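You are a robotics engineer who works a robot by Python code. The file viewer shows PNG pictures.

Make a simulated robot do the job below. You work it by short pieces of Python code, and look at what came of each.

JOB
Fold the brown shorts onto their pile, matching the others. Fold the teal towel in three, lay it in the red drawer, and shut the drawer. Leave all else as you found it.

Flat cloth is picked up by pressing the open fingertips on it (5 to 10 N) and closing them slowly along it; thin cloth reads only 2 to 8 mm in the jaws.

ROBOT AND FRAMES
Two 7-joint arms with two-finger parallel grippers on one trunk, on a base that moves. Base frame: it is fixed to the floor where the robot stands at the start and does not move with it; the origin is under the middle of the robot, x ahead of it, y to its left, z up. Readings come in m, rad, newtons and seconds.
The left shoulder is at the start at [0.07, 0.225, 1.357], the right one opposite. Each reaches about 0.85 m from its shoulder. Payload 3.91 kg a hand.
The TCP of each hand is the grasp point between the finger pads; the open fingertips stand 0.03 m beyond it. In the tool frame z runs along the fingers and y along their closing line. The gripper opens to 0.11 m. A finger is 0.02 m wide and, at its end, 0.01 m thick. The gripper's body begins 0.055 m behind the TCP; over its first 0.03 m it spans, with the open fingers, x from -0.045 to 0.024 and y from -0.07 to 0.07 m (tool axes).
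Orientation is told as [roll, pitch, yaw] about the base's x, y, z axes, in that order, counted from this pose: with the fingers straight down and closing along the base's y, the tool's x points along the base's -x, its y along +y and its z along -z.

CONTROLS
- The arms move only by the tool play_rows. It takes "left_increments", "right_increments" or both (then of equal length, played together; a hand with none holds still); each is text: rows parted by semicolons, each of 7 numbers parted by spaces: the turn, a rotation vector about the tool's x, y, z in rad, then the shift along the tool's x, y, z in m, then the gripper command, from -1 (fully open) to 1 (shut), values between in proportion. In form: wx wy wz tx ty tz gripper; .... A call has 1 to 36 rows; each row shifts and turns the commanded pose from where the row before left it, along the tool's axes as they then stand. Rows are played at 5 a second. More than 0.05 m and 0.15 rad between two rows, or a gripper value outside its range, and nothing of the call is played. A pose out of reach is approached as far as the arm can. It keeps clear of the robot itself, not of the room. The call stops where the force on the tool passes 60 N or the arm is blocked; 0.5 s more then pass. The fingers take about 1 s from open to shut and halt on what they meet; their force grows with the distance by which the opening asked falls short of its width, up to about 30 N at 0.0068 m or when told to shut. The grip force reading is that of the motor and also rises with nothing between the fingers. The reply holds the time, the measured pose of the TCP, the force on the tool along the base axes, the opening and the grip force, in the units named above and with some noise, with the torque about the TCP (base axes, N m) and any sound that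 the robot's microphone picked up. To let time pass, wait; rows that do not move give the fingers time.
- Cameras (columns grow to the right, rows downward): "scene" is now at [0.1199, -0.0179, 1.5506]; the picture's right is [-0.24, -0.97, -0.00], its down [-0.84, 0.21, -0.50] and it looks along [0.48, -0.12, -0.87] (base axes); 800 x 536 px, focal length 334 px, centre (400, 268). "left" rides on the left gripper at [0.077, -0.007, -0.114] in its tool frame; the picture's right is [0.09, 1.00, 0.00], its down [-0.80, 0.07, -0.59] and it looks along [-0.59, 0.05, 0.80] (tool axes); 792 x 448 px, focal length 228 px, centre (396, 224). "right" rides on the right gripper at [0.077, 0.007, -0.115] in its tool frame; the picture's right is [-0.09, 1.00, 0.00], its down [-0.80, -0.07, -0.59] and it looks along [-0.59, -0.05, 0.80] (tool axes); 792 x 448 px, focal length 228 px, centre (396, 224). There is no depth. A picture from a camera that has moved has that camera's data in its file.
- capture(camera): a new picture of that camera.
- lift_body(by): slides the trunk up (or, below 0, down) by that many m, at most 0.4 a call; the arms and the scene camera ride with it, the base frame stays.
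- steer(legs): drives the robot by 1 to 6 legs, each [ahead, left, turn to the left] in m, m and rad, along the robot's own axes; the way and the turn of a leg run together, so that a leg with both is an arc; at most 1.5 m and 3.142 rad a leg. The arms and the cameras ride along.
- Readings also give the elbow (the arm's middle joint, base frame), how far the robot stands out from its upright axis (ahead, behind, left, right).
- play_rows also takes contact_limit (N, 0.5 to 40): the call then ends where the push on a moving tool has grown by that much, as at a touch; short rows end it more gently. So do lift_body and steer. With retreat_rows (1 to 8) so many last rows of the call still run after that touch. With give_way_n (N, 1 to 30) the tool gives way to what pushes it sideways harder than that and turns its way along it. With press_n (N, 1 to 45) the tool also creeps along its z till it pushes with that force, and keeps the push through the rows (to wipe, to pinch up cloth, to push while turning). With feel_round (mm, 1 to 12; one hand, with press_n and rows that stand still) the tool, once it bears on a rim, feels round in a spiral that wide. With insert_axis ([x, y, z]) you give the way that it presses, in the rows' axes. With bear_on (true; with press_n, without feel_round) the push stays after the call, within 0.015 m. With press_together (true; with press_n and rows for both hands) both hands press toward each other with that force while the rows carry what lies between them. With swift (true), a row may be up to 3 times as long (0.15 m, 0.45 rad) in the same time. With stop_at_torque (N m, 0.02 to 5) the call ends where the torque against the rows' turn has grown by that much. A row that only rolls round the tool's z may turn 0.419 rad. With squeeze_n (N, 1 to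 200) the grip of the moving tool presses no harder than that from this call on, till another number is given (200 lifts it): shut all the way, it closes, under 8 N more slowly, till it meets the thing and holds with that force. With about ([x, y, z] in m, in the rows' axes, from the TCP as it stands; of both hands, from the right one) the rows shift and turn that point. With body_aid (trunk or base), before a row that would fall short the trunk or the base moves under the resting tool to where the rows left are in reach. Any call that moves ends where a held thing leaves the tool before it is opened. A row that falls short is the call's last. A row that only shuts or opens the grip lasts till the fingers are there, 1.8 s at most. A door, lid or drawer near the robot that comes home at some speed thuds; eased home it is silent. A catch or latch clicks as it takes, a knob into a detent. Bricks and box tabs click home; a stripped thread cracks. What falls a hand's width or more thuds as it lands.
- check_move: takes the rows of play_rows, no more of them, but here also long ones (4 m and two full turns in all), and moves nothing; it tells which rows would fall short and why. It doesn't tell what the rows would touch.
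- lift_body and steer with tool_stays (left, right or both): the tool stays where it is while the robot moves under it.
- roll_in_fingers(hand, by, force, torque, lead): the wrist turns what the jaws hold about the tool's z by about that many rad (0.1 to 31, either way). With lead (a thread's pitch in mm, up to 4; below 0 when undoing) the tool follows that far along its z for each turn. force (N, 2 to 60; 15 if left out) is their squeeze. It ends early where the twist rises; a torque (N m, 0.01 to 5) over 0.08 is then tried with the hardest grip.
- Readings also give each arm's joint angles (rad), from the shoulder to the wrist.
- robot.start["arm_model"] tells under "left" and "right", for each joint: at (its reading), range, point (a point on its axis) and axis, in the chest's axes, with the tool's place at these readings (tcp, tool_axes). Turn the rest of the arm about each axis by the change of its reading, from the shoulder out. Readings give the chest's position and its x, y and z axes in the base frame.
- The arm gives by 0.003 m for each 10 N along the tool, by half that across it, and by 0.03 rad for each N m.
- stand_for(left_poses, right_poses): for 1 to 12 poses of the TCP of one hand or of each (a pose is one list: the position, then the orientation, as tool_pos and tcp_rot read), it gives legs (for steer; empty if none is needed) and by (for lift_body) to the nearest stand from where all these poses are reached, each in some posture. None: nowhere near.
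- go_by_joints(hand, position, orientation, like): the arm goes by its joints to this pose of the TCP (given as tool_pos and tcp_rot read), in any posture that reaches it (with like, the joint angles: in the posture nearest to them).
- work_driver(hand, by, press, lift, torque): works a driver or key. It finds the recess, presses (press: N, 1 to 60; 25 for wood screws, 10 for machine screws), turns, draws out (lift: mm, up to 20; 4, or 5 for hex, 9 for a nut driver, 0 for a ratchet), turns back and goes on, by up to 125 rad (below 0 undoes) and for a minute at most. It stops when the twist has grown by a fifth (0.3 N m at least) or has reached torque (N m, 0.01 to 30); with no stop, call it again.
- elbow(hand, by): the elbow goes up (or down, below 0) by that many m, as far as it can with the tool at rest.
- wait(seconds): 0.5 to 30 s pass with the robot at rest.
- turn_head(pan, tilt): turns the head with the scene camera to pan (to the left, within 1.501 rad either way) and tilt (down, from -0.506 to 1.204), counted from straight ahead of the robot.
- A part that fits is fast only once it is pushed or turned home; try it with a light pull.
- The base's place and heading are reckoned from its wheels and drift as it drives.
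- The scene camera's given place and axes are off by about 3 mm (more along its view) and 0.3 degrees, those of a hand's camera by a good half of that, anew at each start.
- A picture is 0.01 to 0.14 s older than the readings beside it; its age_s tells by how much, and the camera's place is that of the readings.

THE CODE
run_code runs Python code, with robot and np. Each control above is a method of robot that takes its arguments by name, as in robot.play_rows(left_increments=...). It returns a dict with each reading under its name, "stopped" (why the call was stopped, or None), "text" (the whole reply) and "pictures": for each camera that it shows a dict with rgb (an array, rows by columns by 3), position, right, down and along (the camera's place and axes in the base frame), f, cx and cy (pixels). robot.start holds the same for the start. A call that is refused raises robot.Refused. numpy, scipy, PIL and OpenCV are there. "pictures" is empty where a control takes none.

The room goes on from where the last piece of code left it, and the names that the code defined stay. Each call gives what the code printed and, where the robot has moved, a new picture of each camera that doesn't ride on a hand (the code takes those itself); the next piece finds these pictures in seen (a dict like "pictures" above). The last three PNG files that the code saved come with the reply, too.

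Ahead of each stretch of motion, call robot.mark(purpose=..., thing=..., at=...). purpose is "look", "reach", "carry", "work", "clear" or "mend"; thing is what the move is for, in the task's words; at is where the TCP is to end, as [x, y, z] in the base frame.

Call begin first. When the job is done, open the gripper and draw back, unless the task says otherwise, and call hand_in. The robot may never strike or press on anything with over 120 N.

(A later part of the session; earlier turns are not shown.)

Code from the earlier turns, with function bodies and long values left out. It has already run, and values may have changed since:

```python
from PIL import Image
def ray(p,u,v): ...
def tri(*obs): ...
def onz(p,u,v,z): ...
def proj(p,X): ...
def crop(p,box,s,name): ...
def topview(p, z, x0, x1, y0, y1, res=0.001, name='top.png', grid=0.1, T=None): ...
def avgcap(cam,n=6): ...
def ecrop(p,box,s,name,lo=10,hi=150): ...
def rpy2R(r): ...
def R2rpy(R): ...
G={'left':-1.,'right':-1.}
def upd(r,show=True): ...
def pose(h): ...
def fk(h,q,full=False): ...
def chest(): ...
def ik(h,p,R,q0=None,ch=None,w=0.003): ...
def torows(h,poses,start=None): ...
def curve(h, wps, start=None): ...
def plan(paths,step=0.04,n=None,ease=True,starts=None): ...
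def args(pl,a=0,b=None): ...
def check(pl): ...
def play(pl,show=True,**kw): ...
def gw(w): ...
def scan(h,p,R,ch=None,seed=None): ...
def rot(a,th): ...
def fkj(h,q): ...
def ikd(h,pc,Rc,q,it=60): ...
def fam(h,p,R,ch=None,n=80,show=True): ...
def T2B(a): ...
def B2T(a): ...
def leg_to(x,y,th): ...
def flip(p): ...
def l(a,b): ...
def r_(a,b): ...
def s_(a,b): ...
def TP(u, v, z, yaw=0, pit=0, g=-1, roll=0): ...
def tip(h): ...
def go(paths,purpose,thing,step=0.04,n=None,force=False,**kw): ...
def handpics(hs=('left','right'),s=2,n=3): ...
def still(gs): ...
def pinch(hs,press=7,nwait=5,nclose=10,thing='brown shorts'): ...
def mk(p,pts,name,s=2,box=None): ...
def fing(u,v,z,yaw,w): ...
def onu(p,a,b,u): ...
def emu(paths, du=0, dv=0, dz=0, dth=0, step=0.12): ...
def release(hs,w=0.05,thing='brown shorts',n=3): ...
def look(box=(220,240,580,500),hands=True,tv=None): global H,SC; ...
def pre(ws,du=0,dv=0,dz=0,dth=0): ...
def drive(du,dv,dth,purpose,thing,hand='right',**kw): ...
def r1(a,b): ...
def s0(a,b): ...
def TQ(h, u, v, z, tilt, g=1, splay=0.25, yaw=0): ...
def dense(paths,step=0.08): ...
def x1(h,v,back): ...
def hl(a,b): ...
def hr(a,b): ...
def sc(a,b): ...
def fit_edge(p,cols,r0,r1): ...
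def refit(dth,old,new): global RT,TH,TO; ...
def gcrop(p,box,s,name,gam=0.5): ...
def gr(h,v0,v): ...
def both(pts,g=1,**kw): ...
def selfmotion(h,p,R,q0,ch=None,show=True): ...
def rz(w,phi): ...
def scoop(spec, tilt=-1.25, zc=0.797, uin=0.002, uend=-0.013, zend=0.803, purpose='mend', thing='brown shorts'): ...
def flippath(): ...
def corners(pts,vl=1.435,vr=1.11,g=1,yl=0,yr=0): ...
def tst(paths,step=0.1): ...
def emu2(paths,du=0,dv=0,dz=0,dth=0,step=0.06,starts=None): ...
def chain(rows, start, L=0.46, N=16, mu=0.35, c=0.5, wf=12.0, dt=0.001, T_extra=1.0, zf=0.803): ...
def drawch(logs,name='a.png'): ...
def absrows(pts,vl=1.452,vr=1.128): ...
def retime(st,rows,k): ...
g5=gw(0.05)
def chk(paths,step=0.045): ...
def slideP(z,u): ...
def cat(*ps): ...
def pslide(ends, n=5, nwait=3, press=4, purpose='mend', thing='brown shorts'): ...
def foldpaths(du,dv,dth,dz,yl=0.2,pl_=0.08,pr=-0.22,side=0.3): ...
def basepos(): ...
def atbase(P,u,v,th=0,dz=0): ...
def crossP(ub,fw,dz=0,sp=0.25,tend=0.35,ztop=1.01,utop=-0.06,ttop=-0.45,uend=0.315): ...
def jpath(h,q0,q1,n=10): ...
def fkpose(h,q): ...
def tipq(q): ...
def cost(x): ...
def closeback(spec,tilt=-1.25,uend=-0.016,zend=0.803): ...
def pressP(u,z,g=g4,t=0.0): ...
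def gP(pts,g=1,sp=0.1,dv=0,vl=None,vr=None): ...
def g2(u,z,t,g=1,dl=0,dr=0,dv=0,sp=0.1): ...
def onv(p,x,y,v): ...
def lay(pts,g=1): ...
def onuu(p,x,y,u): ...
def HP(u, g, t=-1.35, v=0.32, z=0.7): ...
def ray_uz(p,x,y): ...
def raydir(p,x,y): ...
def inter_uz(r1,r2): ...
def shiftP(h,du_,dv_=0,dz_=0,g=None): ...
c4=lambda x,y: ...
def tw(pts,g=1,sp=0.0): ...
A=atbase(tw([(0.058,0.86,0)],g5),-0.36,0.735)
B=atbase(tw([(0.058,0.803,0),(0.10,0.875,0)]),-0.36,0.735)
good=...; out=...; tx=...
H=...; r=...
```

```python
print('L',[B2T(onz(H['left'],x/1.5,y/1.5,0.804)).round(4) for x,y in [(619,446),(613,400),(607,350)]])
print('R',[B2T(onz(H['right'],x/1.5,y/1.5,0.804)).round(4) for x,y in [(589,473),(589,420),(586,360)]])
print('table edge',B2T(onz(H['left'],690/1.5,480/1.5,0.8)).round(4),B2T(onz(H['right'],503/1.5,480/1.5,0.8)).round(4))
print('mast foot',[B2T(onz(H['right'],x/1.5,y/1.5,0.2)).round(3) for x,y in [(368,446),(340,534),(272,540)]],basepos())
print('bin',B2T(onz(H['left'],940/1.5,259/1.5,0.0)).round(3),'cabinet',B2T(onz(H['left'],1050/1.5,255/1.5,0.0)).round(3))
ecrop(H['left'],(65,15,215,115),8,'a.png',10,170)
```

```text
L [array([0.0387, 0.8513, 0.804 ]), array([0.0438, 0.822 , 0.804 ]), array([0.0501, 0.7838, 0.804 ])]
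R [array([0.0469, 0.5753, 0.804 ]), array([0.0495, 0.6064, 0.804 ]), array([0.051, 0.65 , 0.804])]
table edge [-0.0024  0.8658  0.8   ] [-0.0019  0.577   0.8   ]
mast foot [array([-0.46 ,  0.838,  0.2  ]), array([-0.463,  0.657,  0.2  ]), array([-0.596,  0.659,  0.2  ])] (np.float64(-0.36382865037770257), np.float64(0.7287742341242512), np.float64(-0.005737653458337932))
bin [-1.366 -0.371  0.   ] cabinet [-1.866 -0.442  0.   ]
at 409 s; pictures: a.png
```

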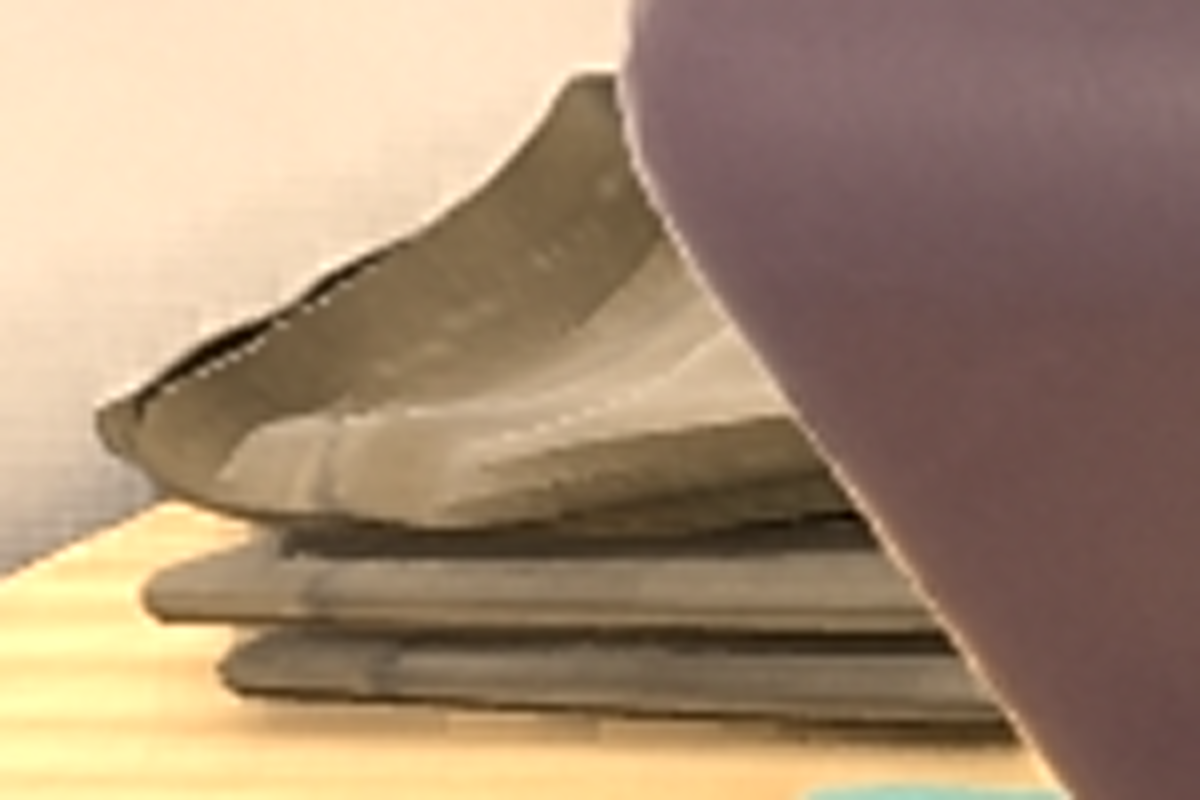

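```python
TL,TR=0.830,0.597
def tw2(ul,ur,z,t=0,g=1): return {'left':[TQ('left',ul,TL,z,t,g,splay=0.0)],'right':[TQ('right',ur,TR,z,t,g,splay=0.0)]}
A=tw2(0.051,0.057,0.809,0,g5)
B=cat(tw2(0.06,0.066,0.84),tw2(0.095,0.101,0.872))
print(chk(cat(A,B),step=0.02))
r=go(A,'reach','teal towel',step=0.02,show=False)
if r and not r['stopped']:
    r=pinch(['left','right'],press=7,thing='teal towel')
    H=handpics(s=1.5)
```

```text
(9, 'every row is in reach')
CHECK 5 rows: every row is in reach
t 414.8 stopped stopped in row 11 (left hand): the held thing left the tool; the commanded pose is now the measured one
  left [0.6859, 0.3304, 0.8341] [0.012, 0.0, -1.735] F [-1.2, -1.2, 2.9] w 0.0186 gf 2.2 q [-0.038, -0.017, -0.302, 1.854, -0.136, -1.808, -1.136] elb [0.369, 0.499, 0.956]
  right [0.6554, 0.1008, 0.8337] [-0.014, -0.007, 1.407] F [-0.6, 0.2, 2.6] w 0.0188 gf 1.0 q [1.311, 0.625, -1.765, 1.738, -1.246, -0.278, 1.087] elb [0.504, -0.131, 1.186]
  ["left joints allow a turn about the tool's z of: [1.222, -0.698]", "right joints allow a turn about the tool's z of: [1.92, -4.363]", 'stopped in row 11 (left hand): the held thing left the tool; the commanded pose is now the measured one']
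left tip [0.0524 0.8285 0.8041]
right tip [0.0592 0.5972 0.8037]
at 415 s; pictures: scene, left.png, right.png
```

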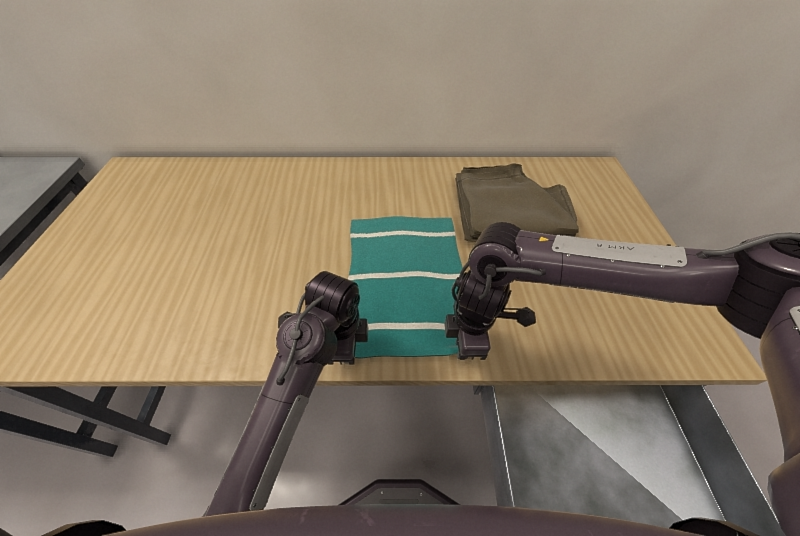

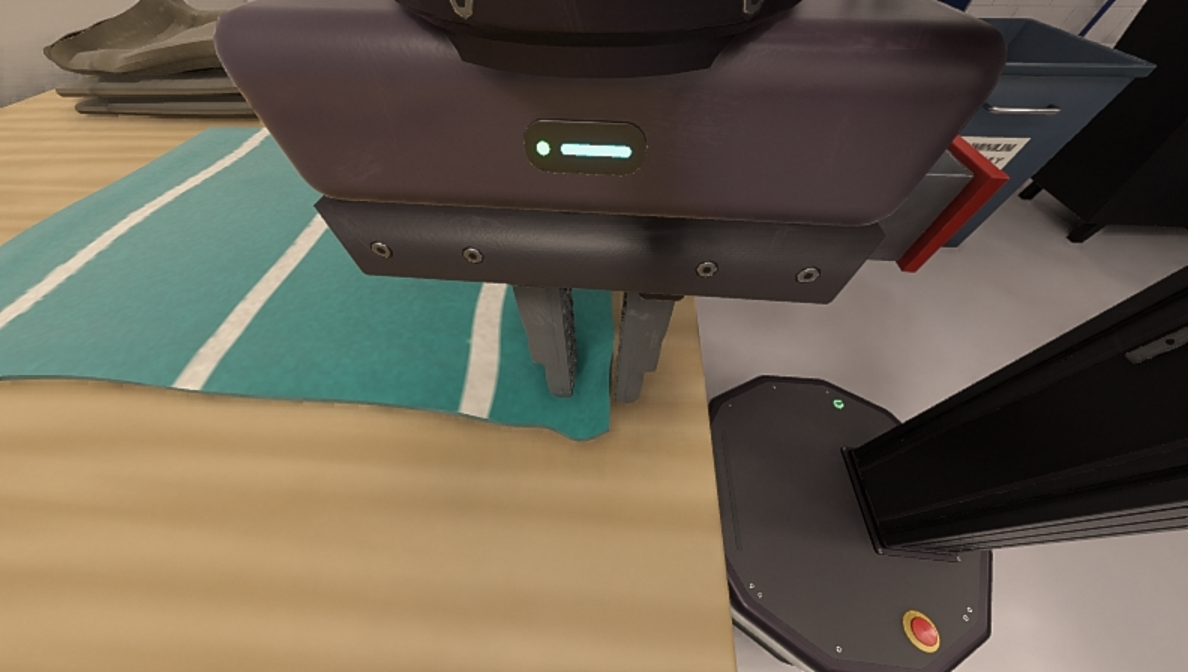

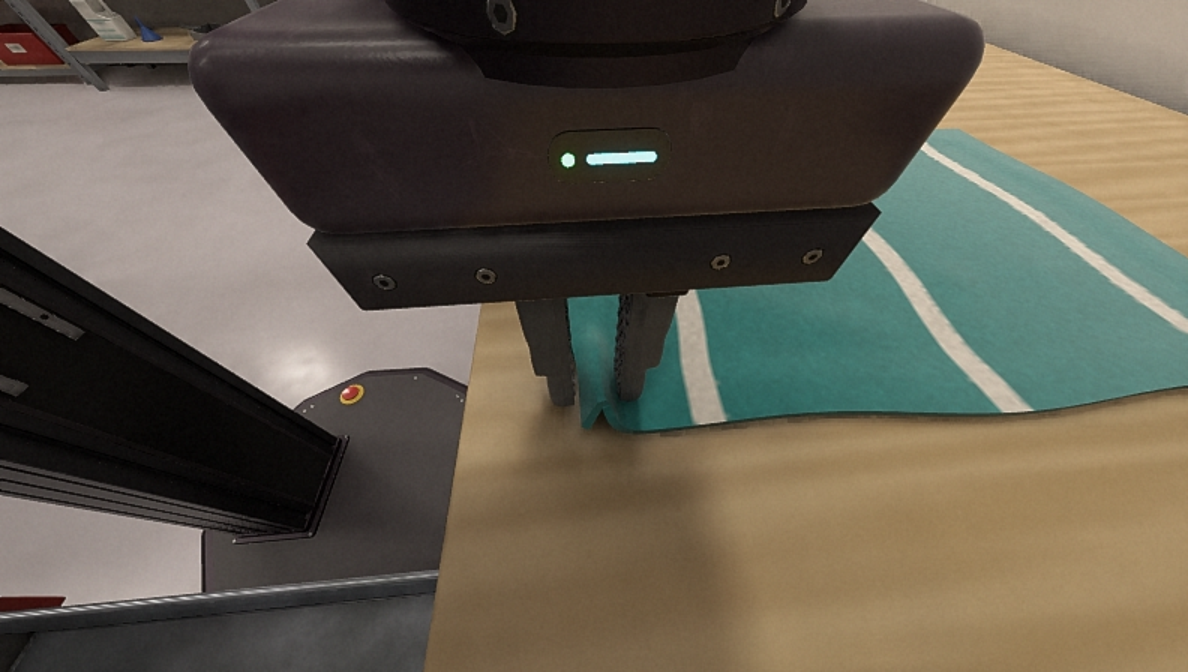

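```python
def finish(hs,press=7,w0=0.016,n=4):
    gs=list(np.linspace(gw(w0),1,n))+[1,1]
    r=upd(robot.play_rows(**{h+'_increments':still(gs) for h in hs},press_n=press))
    for h in hs: G[h]=1.;print(h,tip(h).round(4))
    return r
r=finish(['left','right'])
H=handpics(s=1.5)
```

```text
t 417.9 stopped None
  left [0.6871, 0.3299, 0.8337] [0.014, -0.002, -1.738] F [-0.2, -2.5, 6.8] w 0.0026 gf 30.0 q [-0.037, -0.019, -0.3, 1.847, -0.138, -1.805, -1.138] elb [0.37, 0.498, 0.956]
  right [0.6572, 0.1016, 0.8333] [-0.017, -0.012, 1.407] F [0.7, 0.8, 7.4] w 0.0043 gf 29.9 q [1.307, 0.623, -1.761, 1.733, -1.241, -0.278, 1.08] elb [0.504, -0.131, 1.186]
  ["left joints allow a turn about the tool's z of: [1.396, -0.698]", "right joints allow a turn about the tool's z of: [1.92, -4.363]"]
left [0.0537 0.8282 0.8037]
right [0.061  0.5985 0.8033]
at 418 s; pictures: scene, left.png, right.png
```

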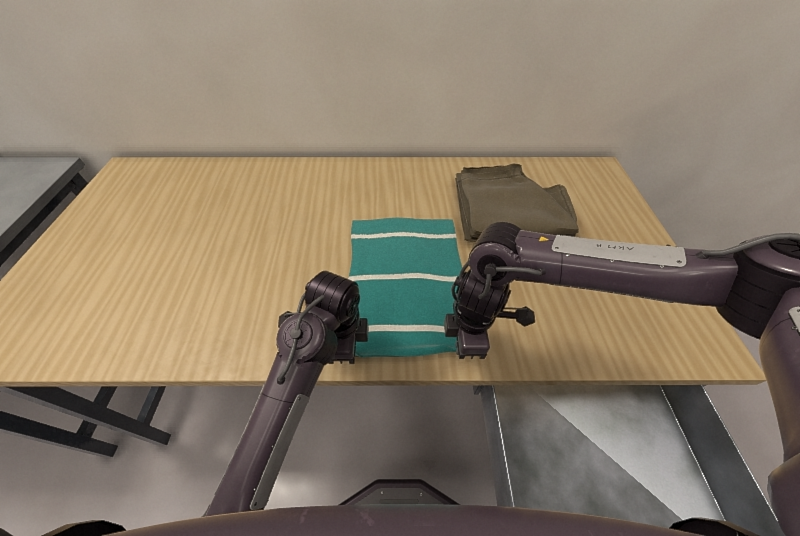

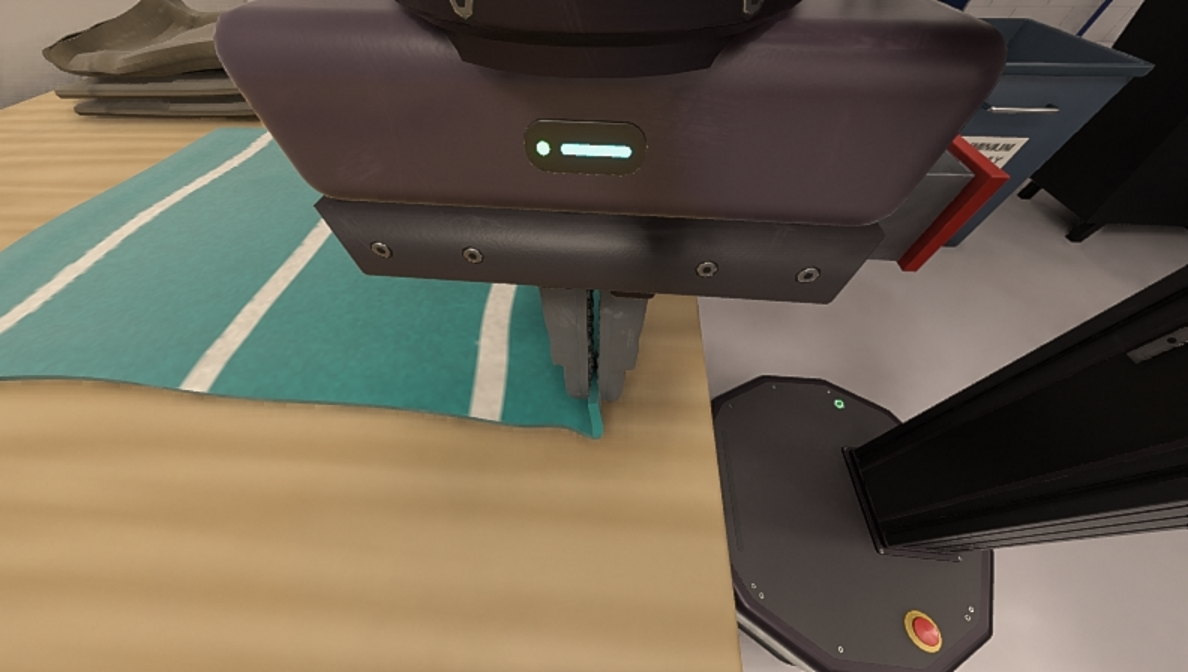

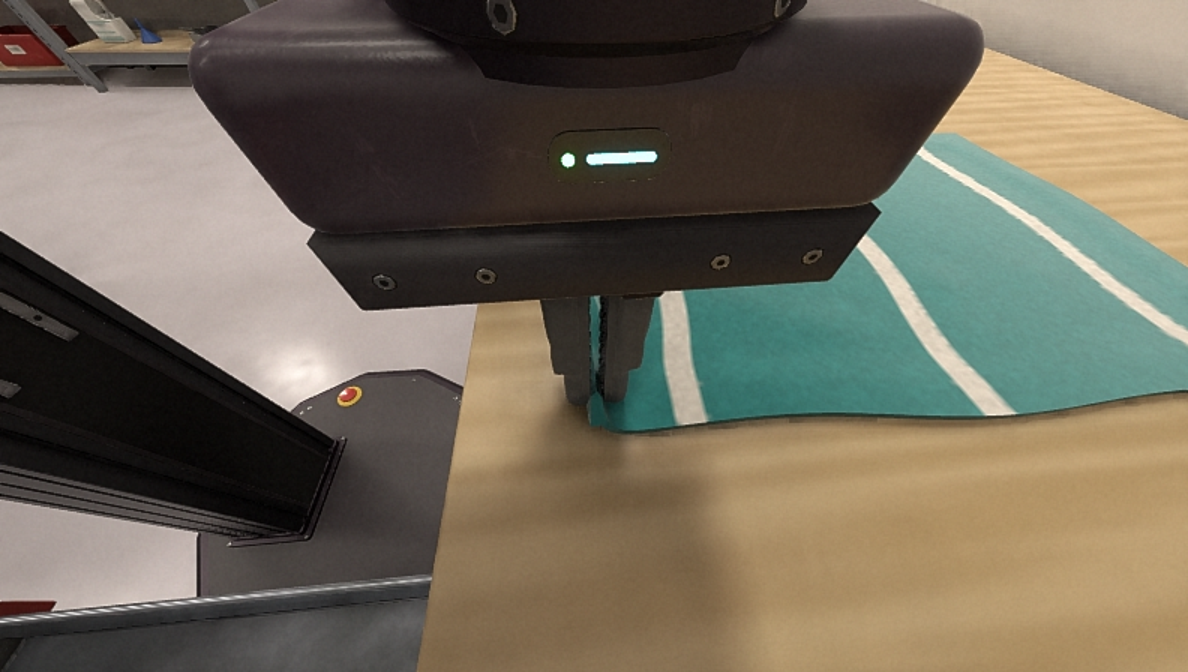

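```python
TL,TR=0.829,0.598
r=go(cat(tw2(0.058,0.064,0.835),tw2(0.09,0.096,0.873)),'work','teal towel',step=0.02)
SC=avgcap('scene',4);H=handpics(s=1.5)
topview(SC,0.803,-0.05,0.55,0.45,1.0,0.0006,'a.png',0.05,T=T2B);print(tip('left'),tip('right'))
```

```text
CHECK 7 rows: every row is in reach
t 419.8 stopped None
  left [0.7228, 0.3251, 0.8996] [0.0, -0.002, -1.73] F [-1.2, -1.9, -0.3] w 0.0026 gf 30.3 q [0.127, -0.091, -0.253, 1.847, -0.133, -1.991, -1.178] elb [0.415, 0.469, 0.962]
  right [0.6907, 0.0958, 0.8997] [0.002, 0.004, 1.407] F [-1.2, 2.4, -1.6] w 0.0043 gf 29.8 q [1.585, 0.567, -1.887, 1.724, -1.267, -0.038, 1.147] elb [0.525, -0.12, 1.253]
  ["left joints allow a turn about the tool's z of: [0.524, -0.524]", "right joints allow a turn about the tool's z of: [1.92, -4.363]"]
[0.08932014 0.8291772  0.86960006] [0.09439359 0.59763832 0.8697003 ]
at 420 s; pictures: scene, left.png, right.png, a.png
```

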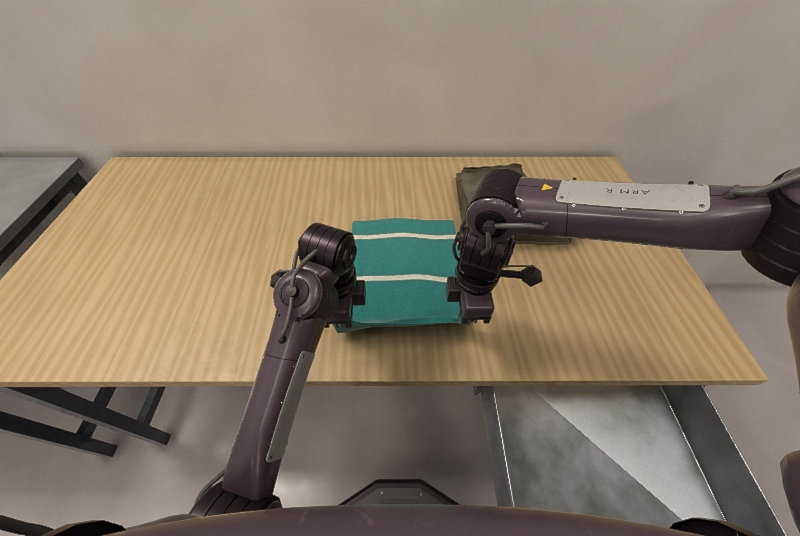

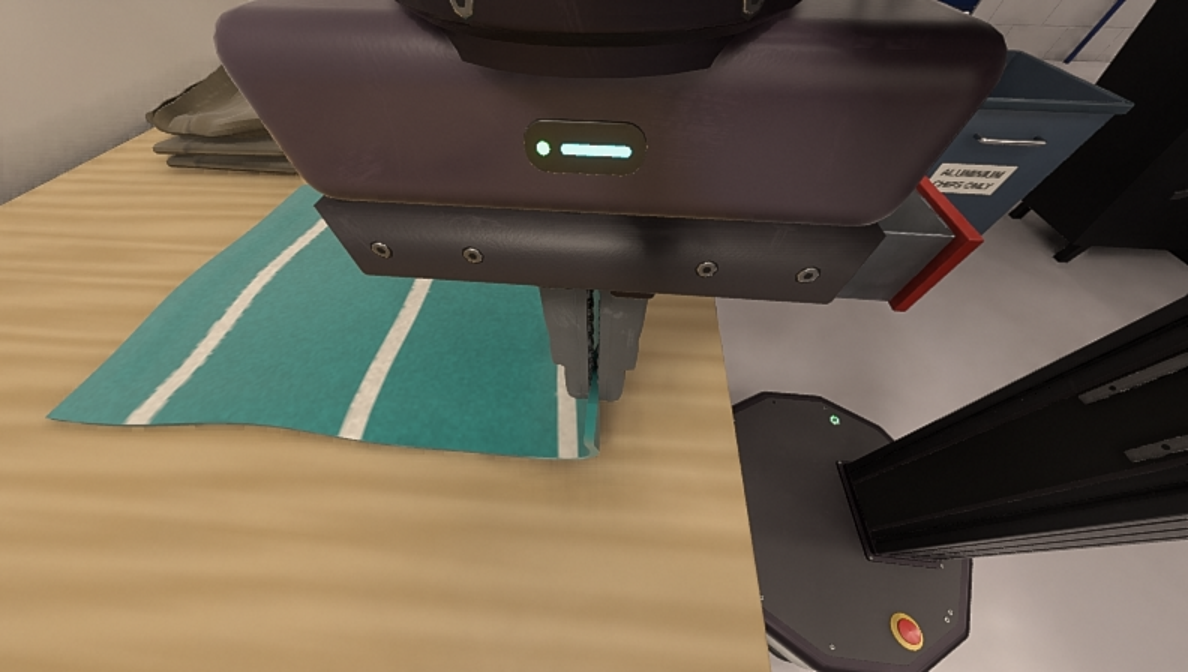

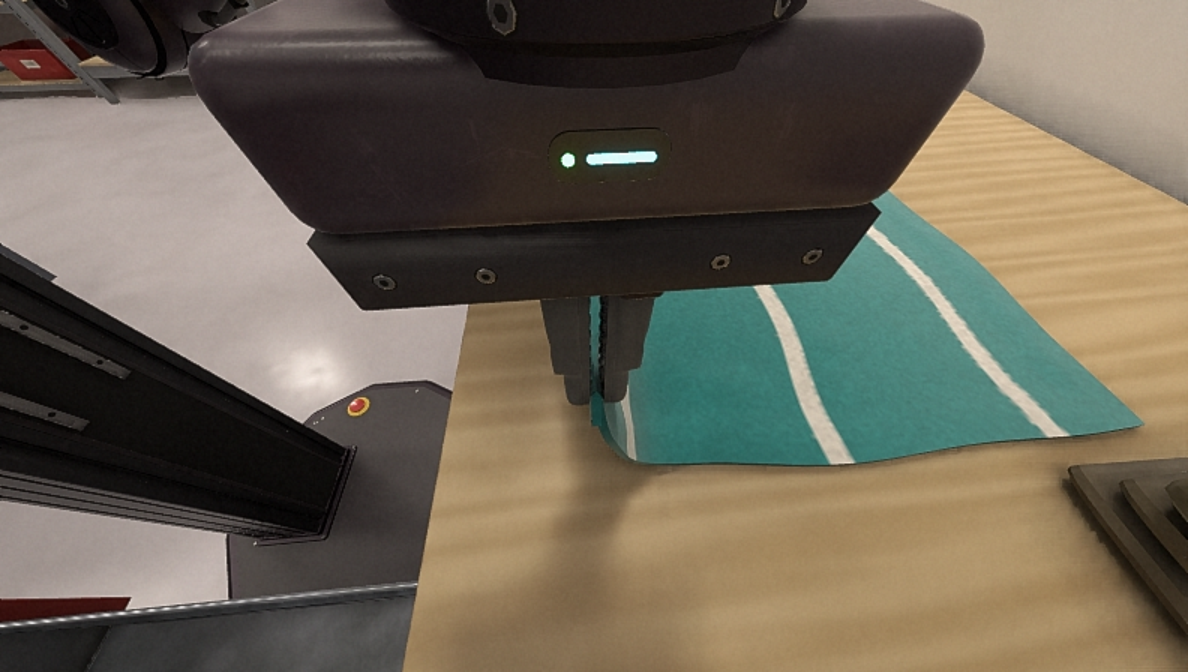

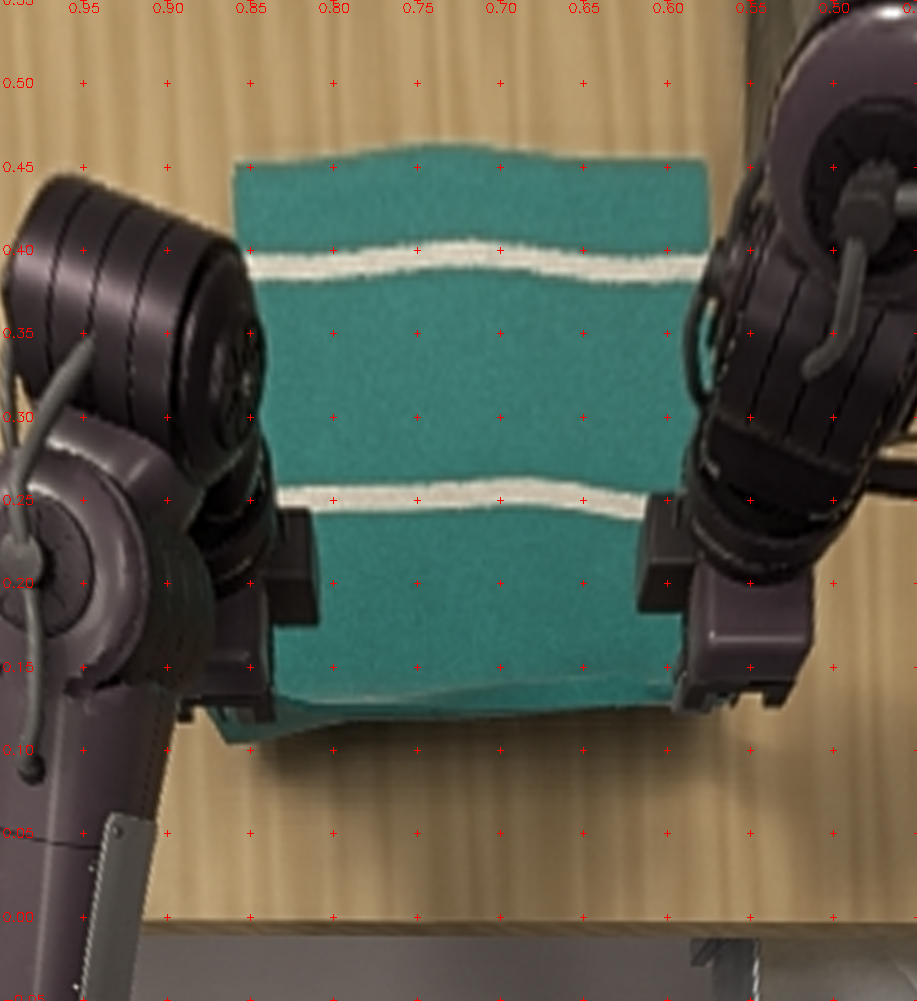

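```python
r=drive(0.155,0.0,0.0,'work','teal towel')
SC=avgcap('scene',4);H=handpics(s=1.5)
topview(SC,0.806,-0.0,0.55,0.45,1.0,0.0006,'a.png',0.05,T=T2B);print(tip('left'),tip('right'))
```

```text
t 421.9 stopped None
  left [0.8794, 0.3006, 0.8992] [-0.002, -0.002, -1.728] F [-2.0, -1.9, 0.5] w 0.0026 gf 30.2 q [0.127, -0.091, -0.253, 1.845, -0.133, -1.991, -1.178] elb [0.57, 0.445, 0.962]
  right [0.8472, 0.0715, 0.8991] [0.004, 0.004, 1.407] F [-1.0, 1.4, -0.8] w 0.0043 gf 30.2 q [1.585, 0.565, -1.887, 1.723, -1.267, -0.037, 1.147] elb [0.68, -0.144, 1.253]
base [-0.209  0.726  0.   ] -0.003
[0.24776226 0.83013921 0.86920012] [0.25270478 0.59878207 0.86910048]
at 422 s; pictures: scene, left.png, right.png, a.png
```

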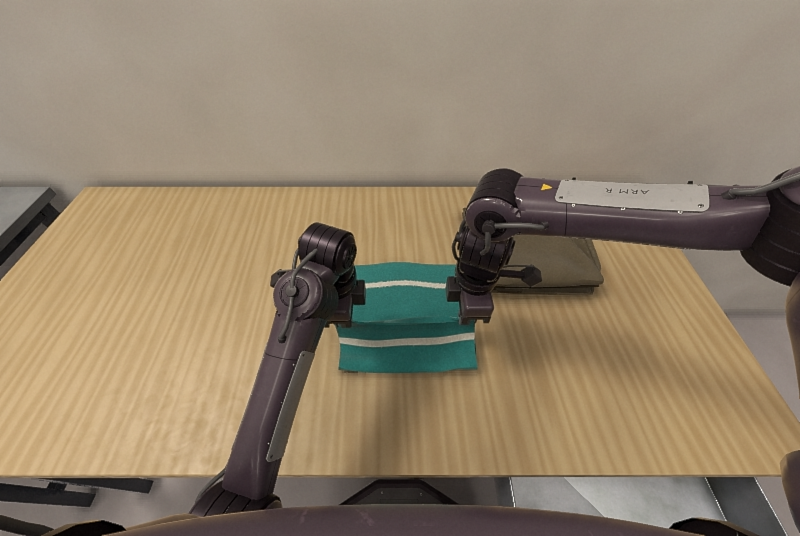

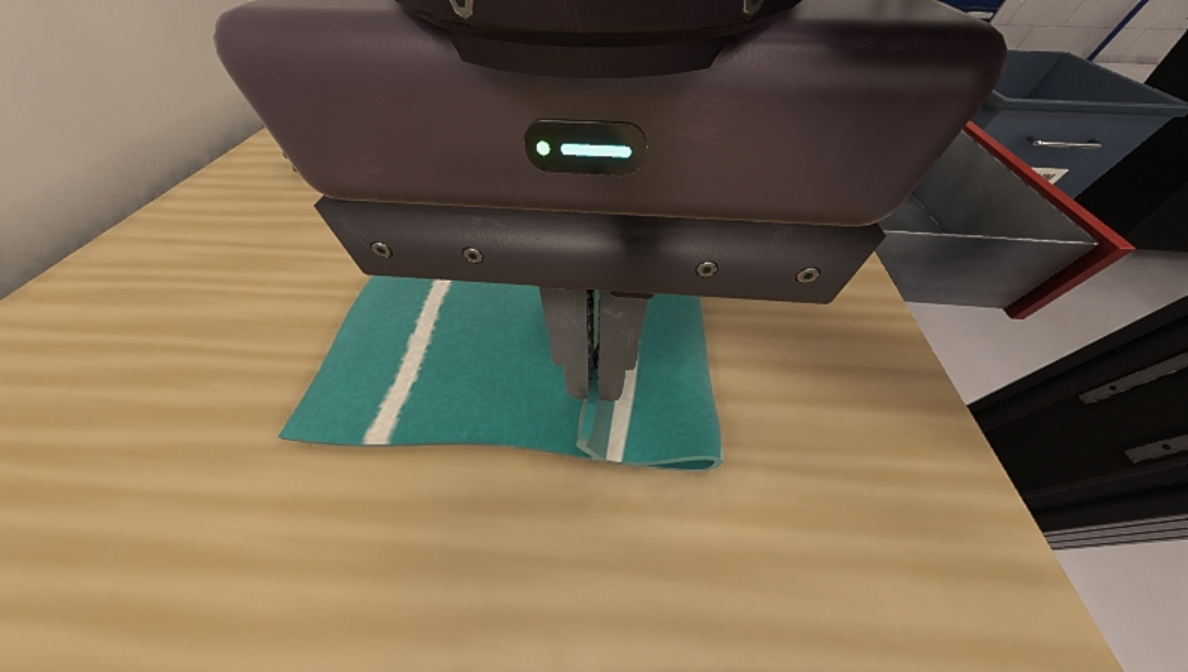

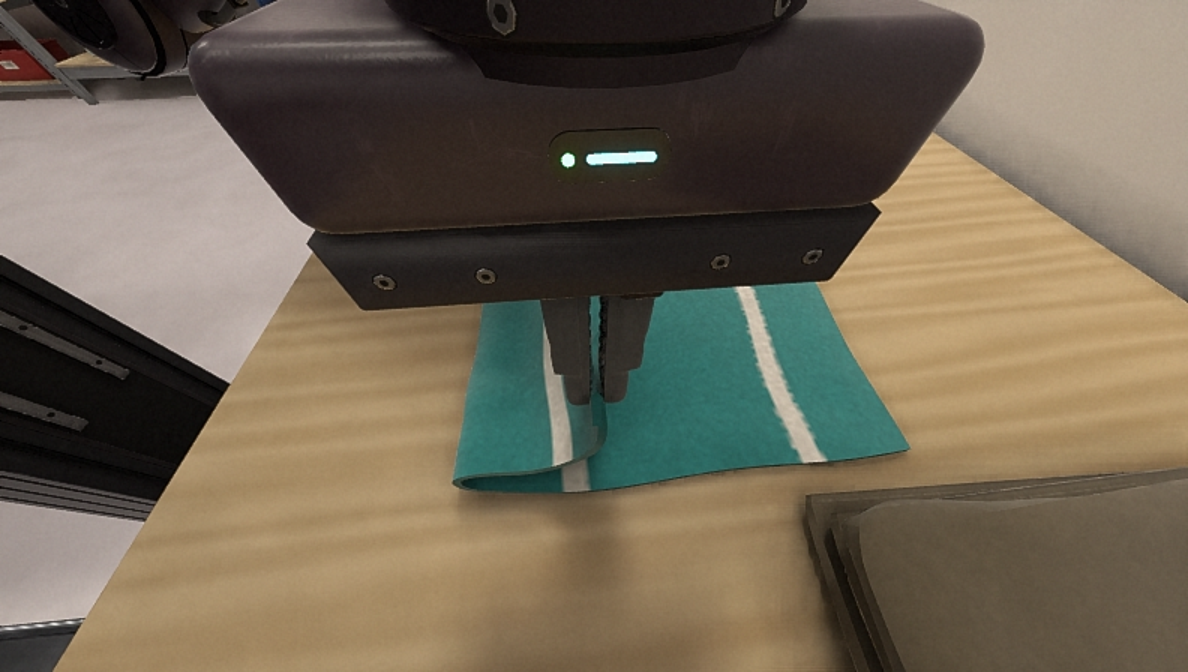

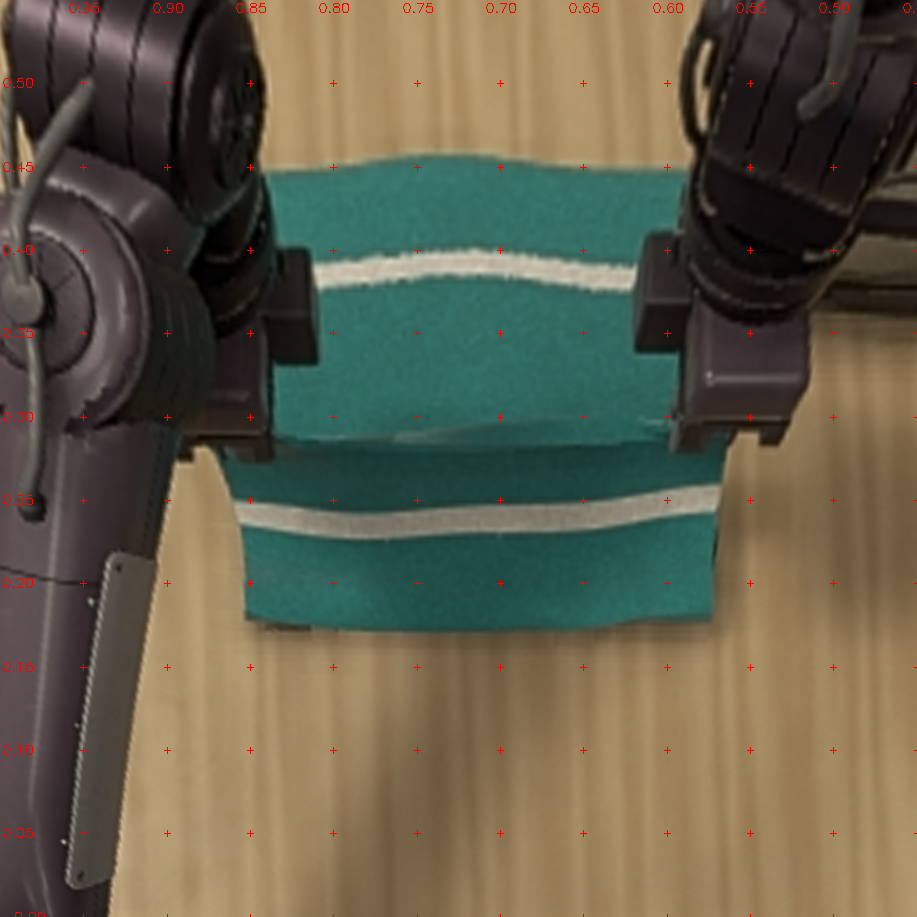

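```python
r=go(cat(tw2(0.255,0.252,0.845,0.05),tw2(0.274,0.260,0.818,0.15)),'work','teal towel',step=0.015)
SC=avgcap('scene',4);H=handpics(s=1.5)
topview(SC,0.808,-0.0,0.55,0.45,1.0,0.0006,'a.png',0.05,T=T2B);print(tip('left'),tip('right'))
```

```text
CHECK 7 rows: every row is in reach
t 423.6 stopped None
  left [0.909, 0.2943, 0.8485] [-0.15, -0.002, -1.73] F [-0.7, -1.4, 1.4] w 0.0026 gf 30.1 q [0.258, -0.136, -0.185, 1.525, -0.126, -1.95, -1.223] elb [0.606, 0.427, 0.974]
  right [0.8589, 0.0697, 0.8494] [0.143, -0.004, 1.408] F [-1.2, 1.5, 3.3] w 0.0043 gf 30.5 q [1.482, 0.45, -1.92, 1.445, -1.25, 0.087, 0.997] elb [0.698, -0.116, 1.225]
  ["left joints allow a turn about the tool's z of: [0.175, -0.698]", "right joints allow a turn about the tool's z of: [2.094, -4.189]"]
[0.27356651 0.82866534 0.81883693] [0.26038708 0.59912905 0.81970645]
at 424 s; pictures: scene, left.png, right.png, a.png
```

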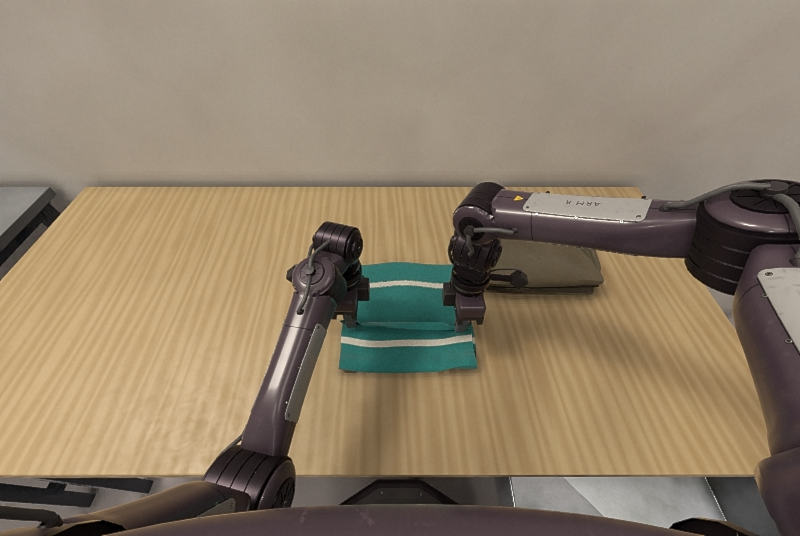

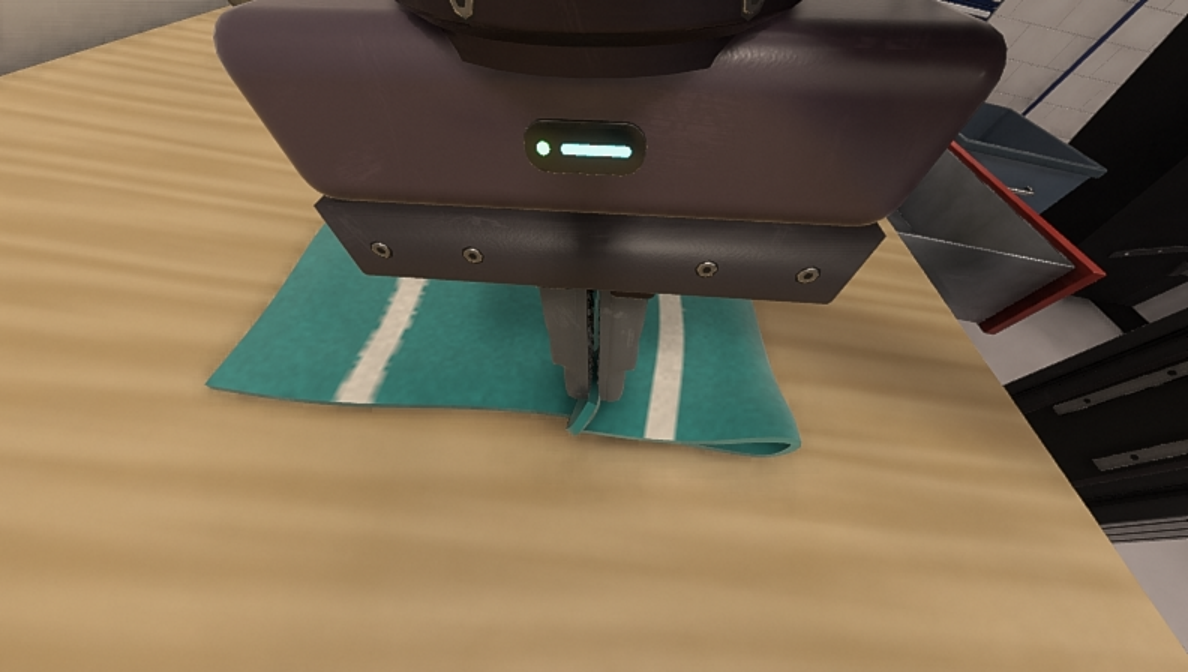

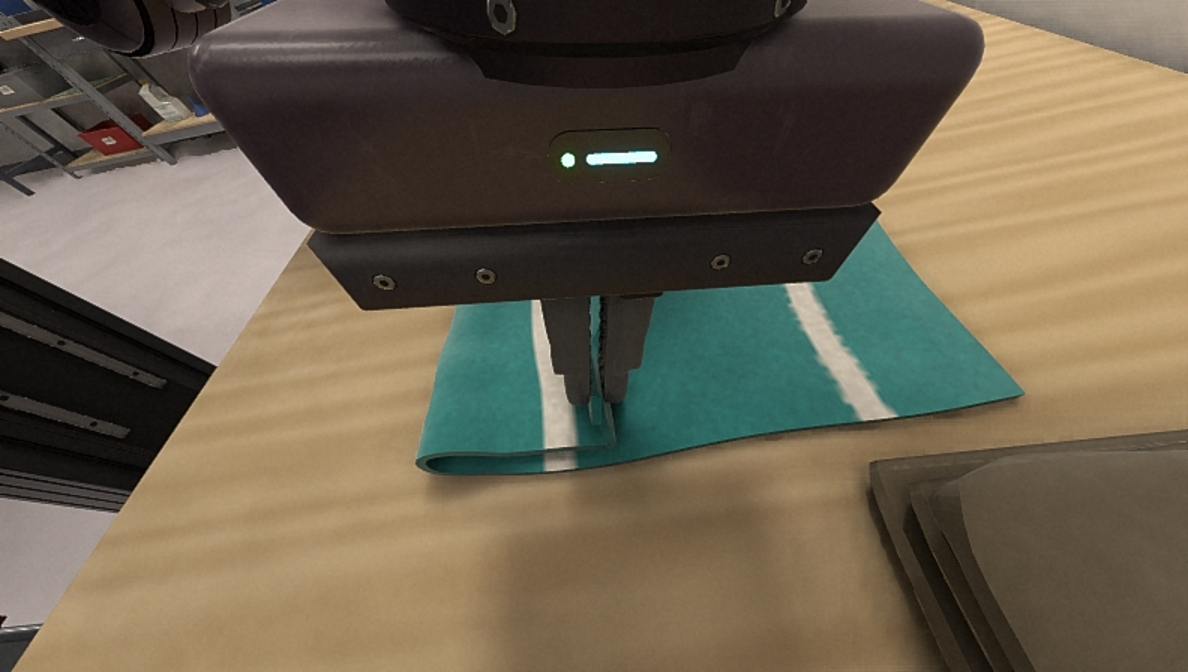

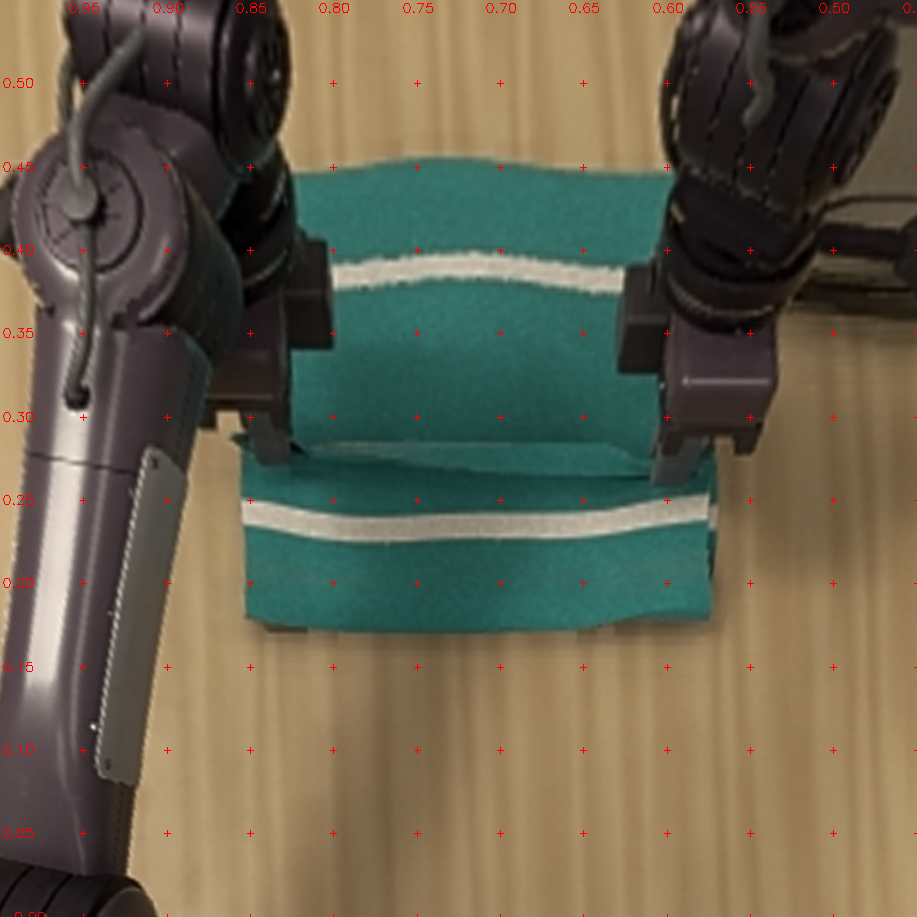

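```python
A=cat(tw2(0.21,0.205,0.875,-0.15),tw2(0.13,0.135,0.905,-0.45),tw2(0.075,0.09,0.895,-0.6))
B=cat(tw2(0.14,0.145,0.885,-0.35),tw2(0.21,0.20,0.85,-0.05),tw2(0.262,0.247,0.818,0.15))
n_,tx=chk(cat(A,B),step=0.025);print(tx)
if 'every row' in tx:
    r=go(A,'mend','teal towel',step=0.03)
    SC=avgcap('scene',3);H=handpics(s=1.5)
    topview(SC,0.808,-0.0,0.55,0.45,1.0,0.0006,'a.png',0.05,T=T2B);print(tip('left'),tip('right'))
```

```text
left hand would fall short: row 11, 12, 16 (row 11: the arm would meet the robot's body; short by 0.01 m and 0.017 rad; another posture of the arm reaches the last pose; with body_aid the robot looks for a place from which the rows are in reach)
right hand would fall short: row 11 (row 11: joint 4, 5 at its end (1 is at the shoulder); short by 0.013 m and 0.035 rad; another posture of the arm reaches the last pose; with body_aid the robot looks for a place from which the rows are in reach)
at 424 s; pictures: scene
```

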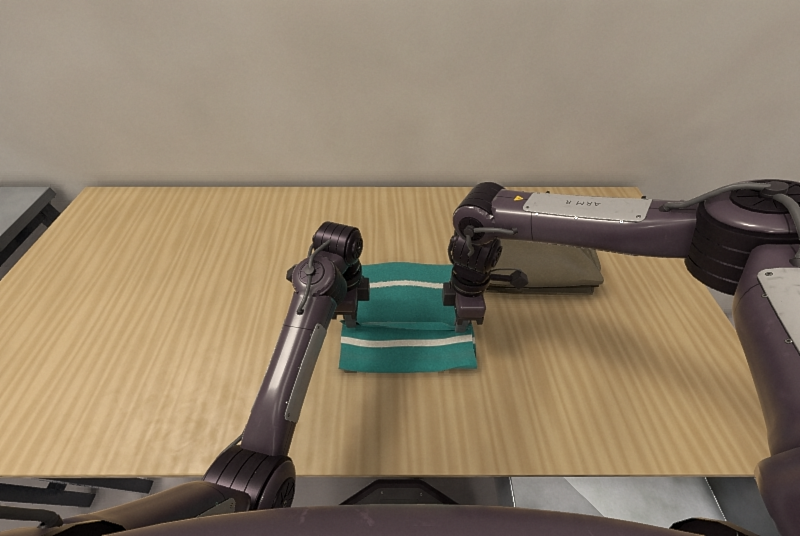

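```python
print(basepos(), tip('left'), tip('right'))
```

```text
(np.float64(-0.20852906400825036), np.float64(0.7263787230144779), np.float64(-0.0027376534583379297)) [0.27356651 0.82866534 0.81883693] [0.26038708 0.59912905 0.81970645]
at 424 s; pictures: none, as the robot has not moved
```

```python
p=avgcap('scene',4)
Image.fromarray(p['rgb']).resize((1600,1072),Image.BICUBIC).save('scene2.png')
H=handpics(s=1.5)
```

```text
at 424 s; pictures: scene2.png, left.png, right.png
```

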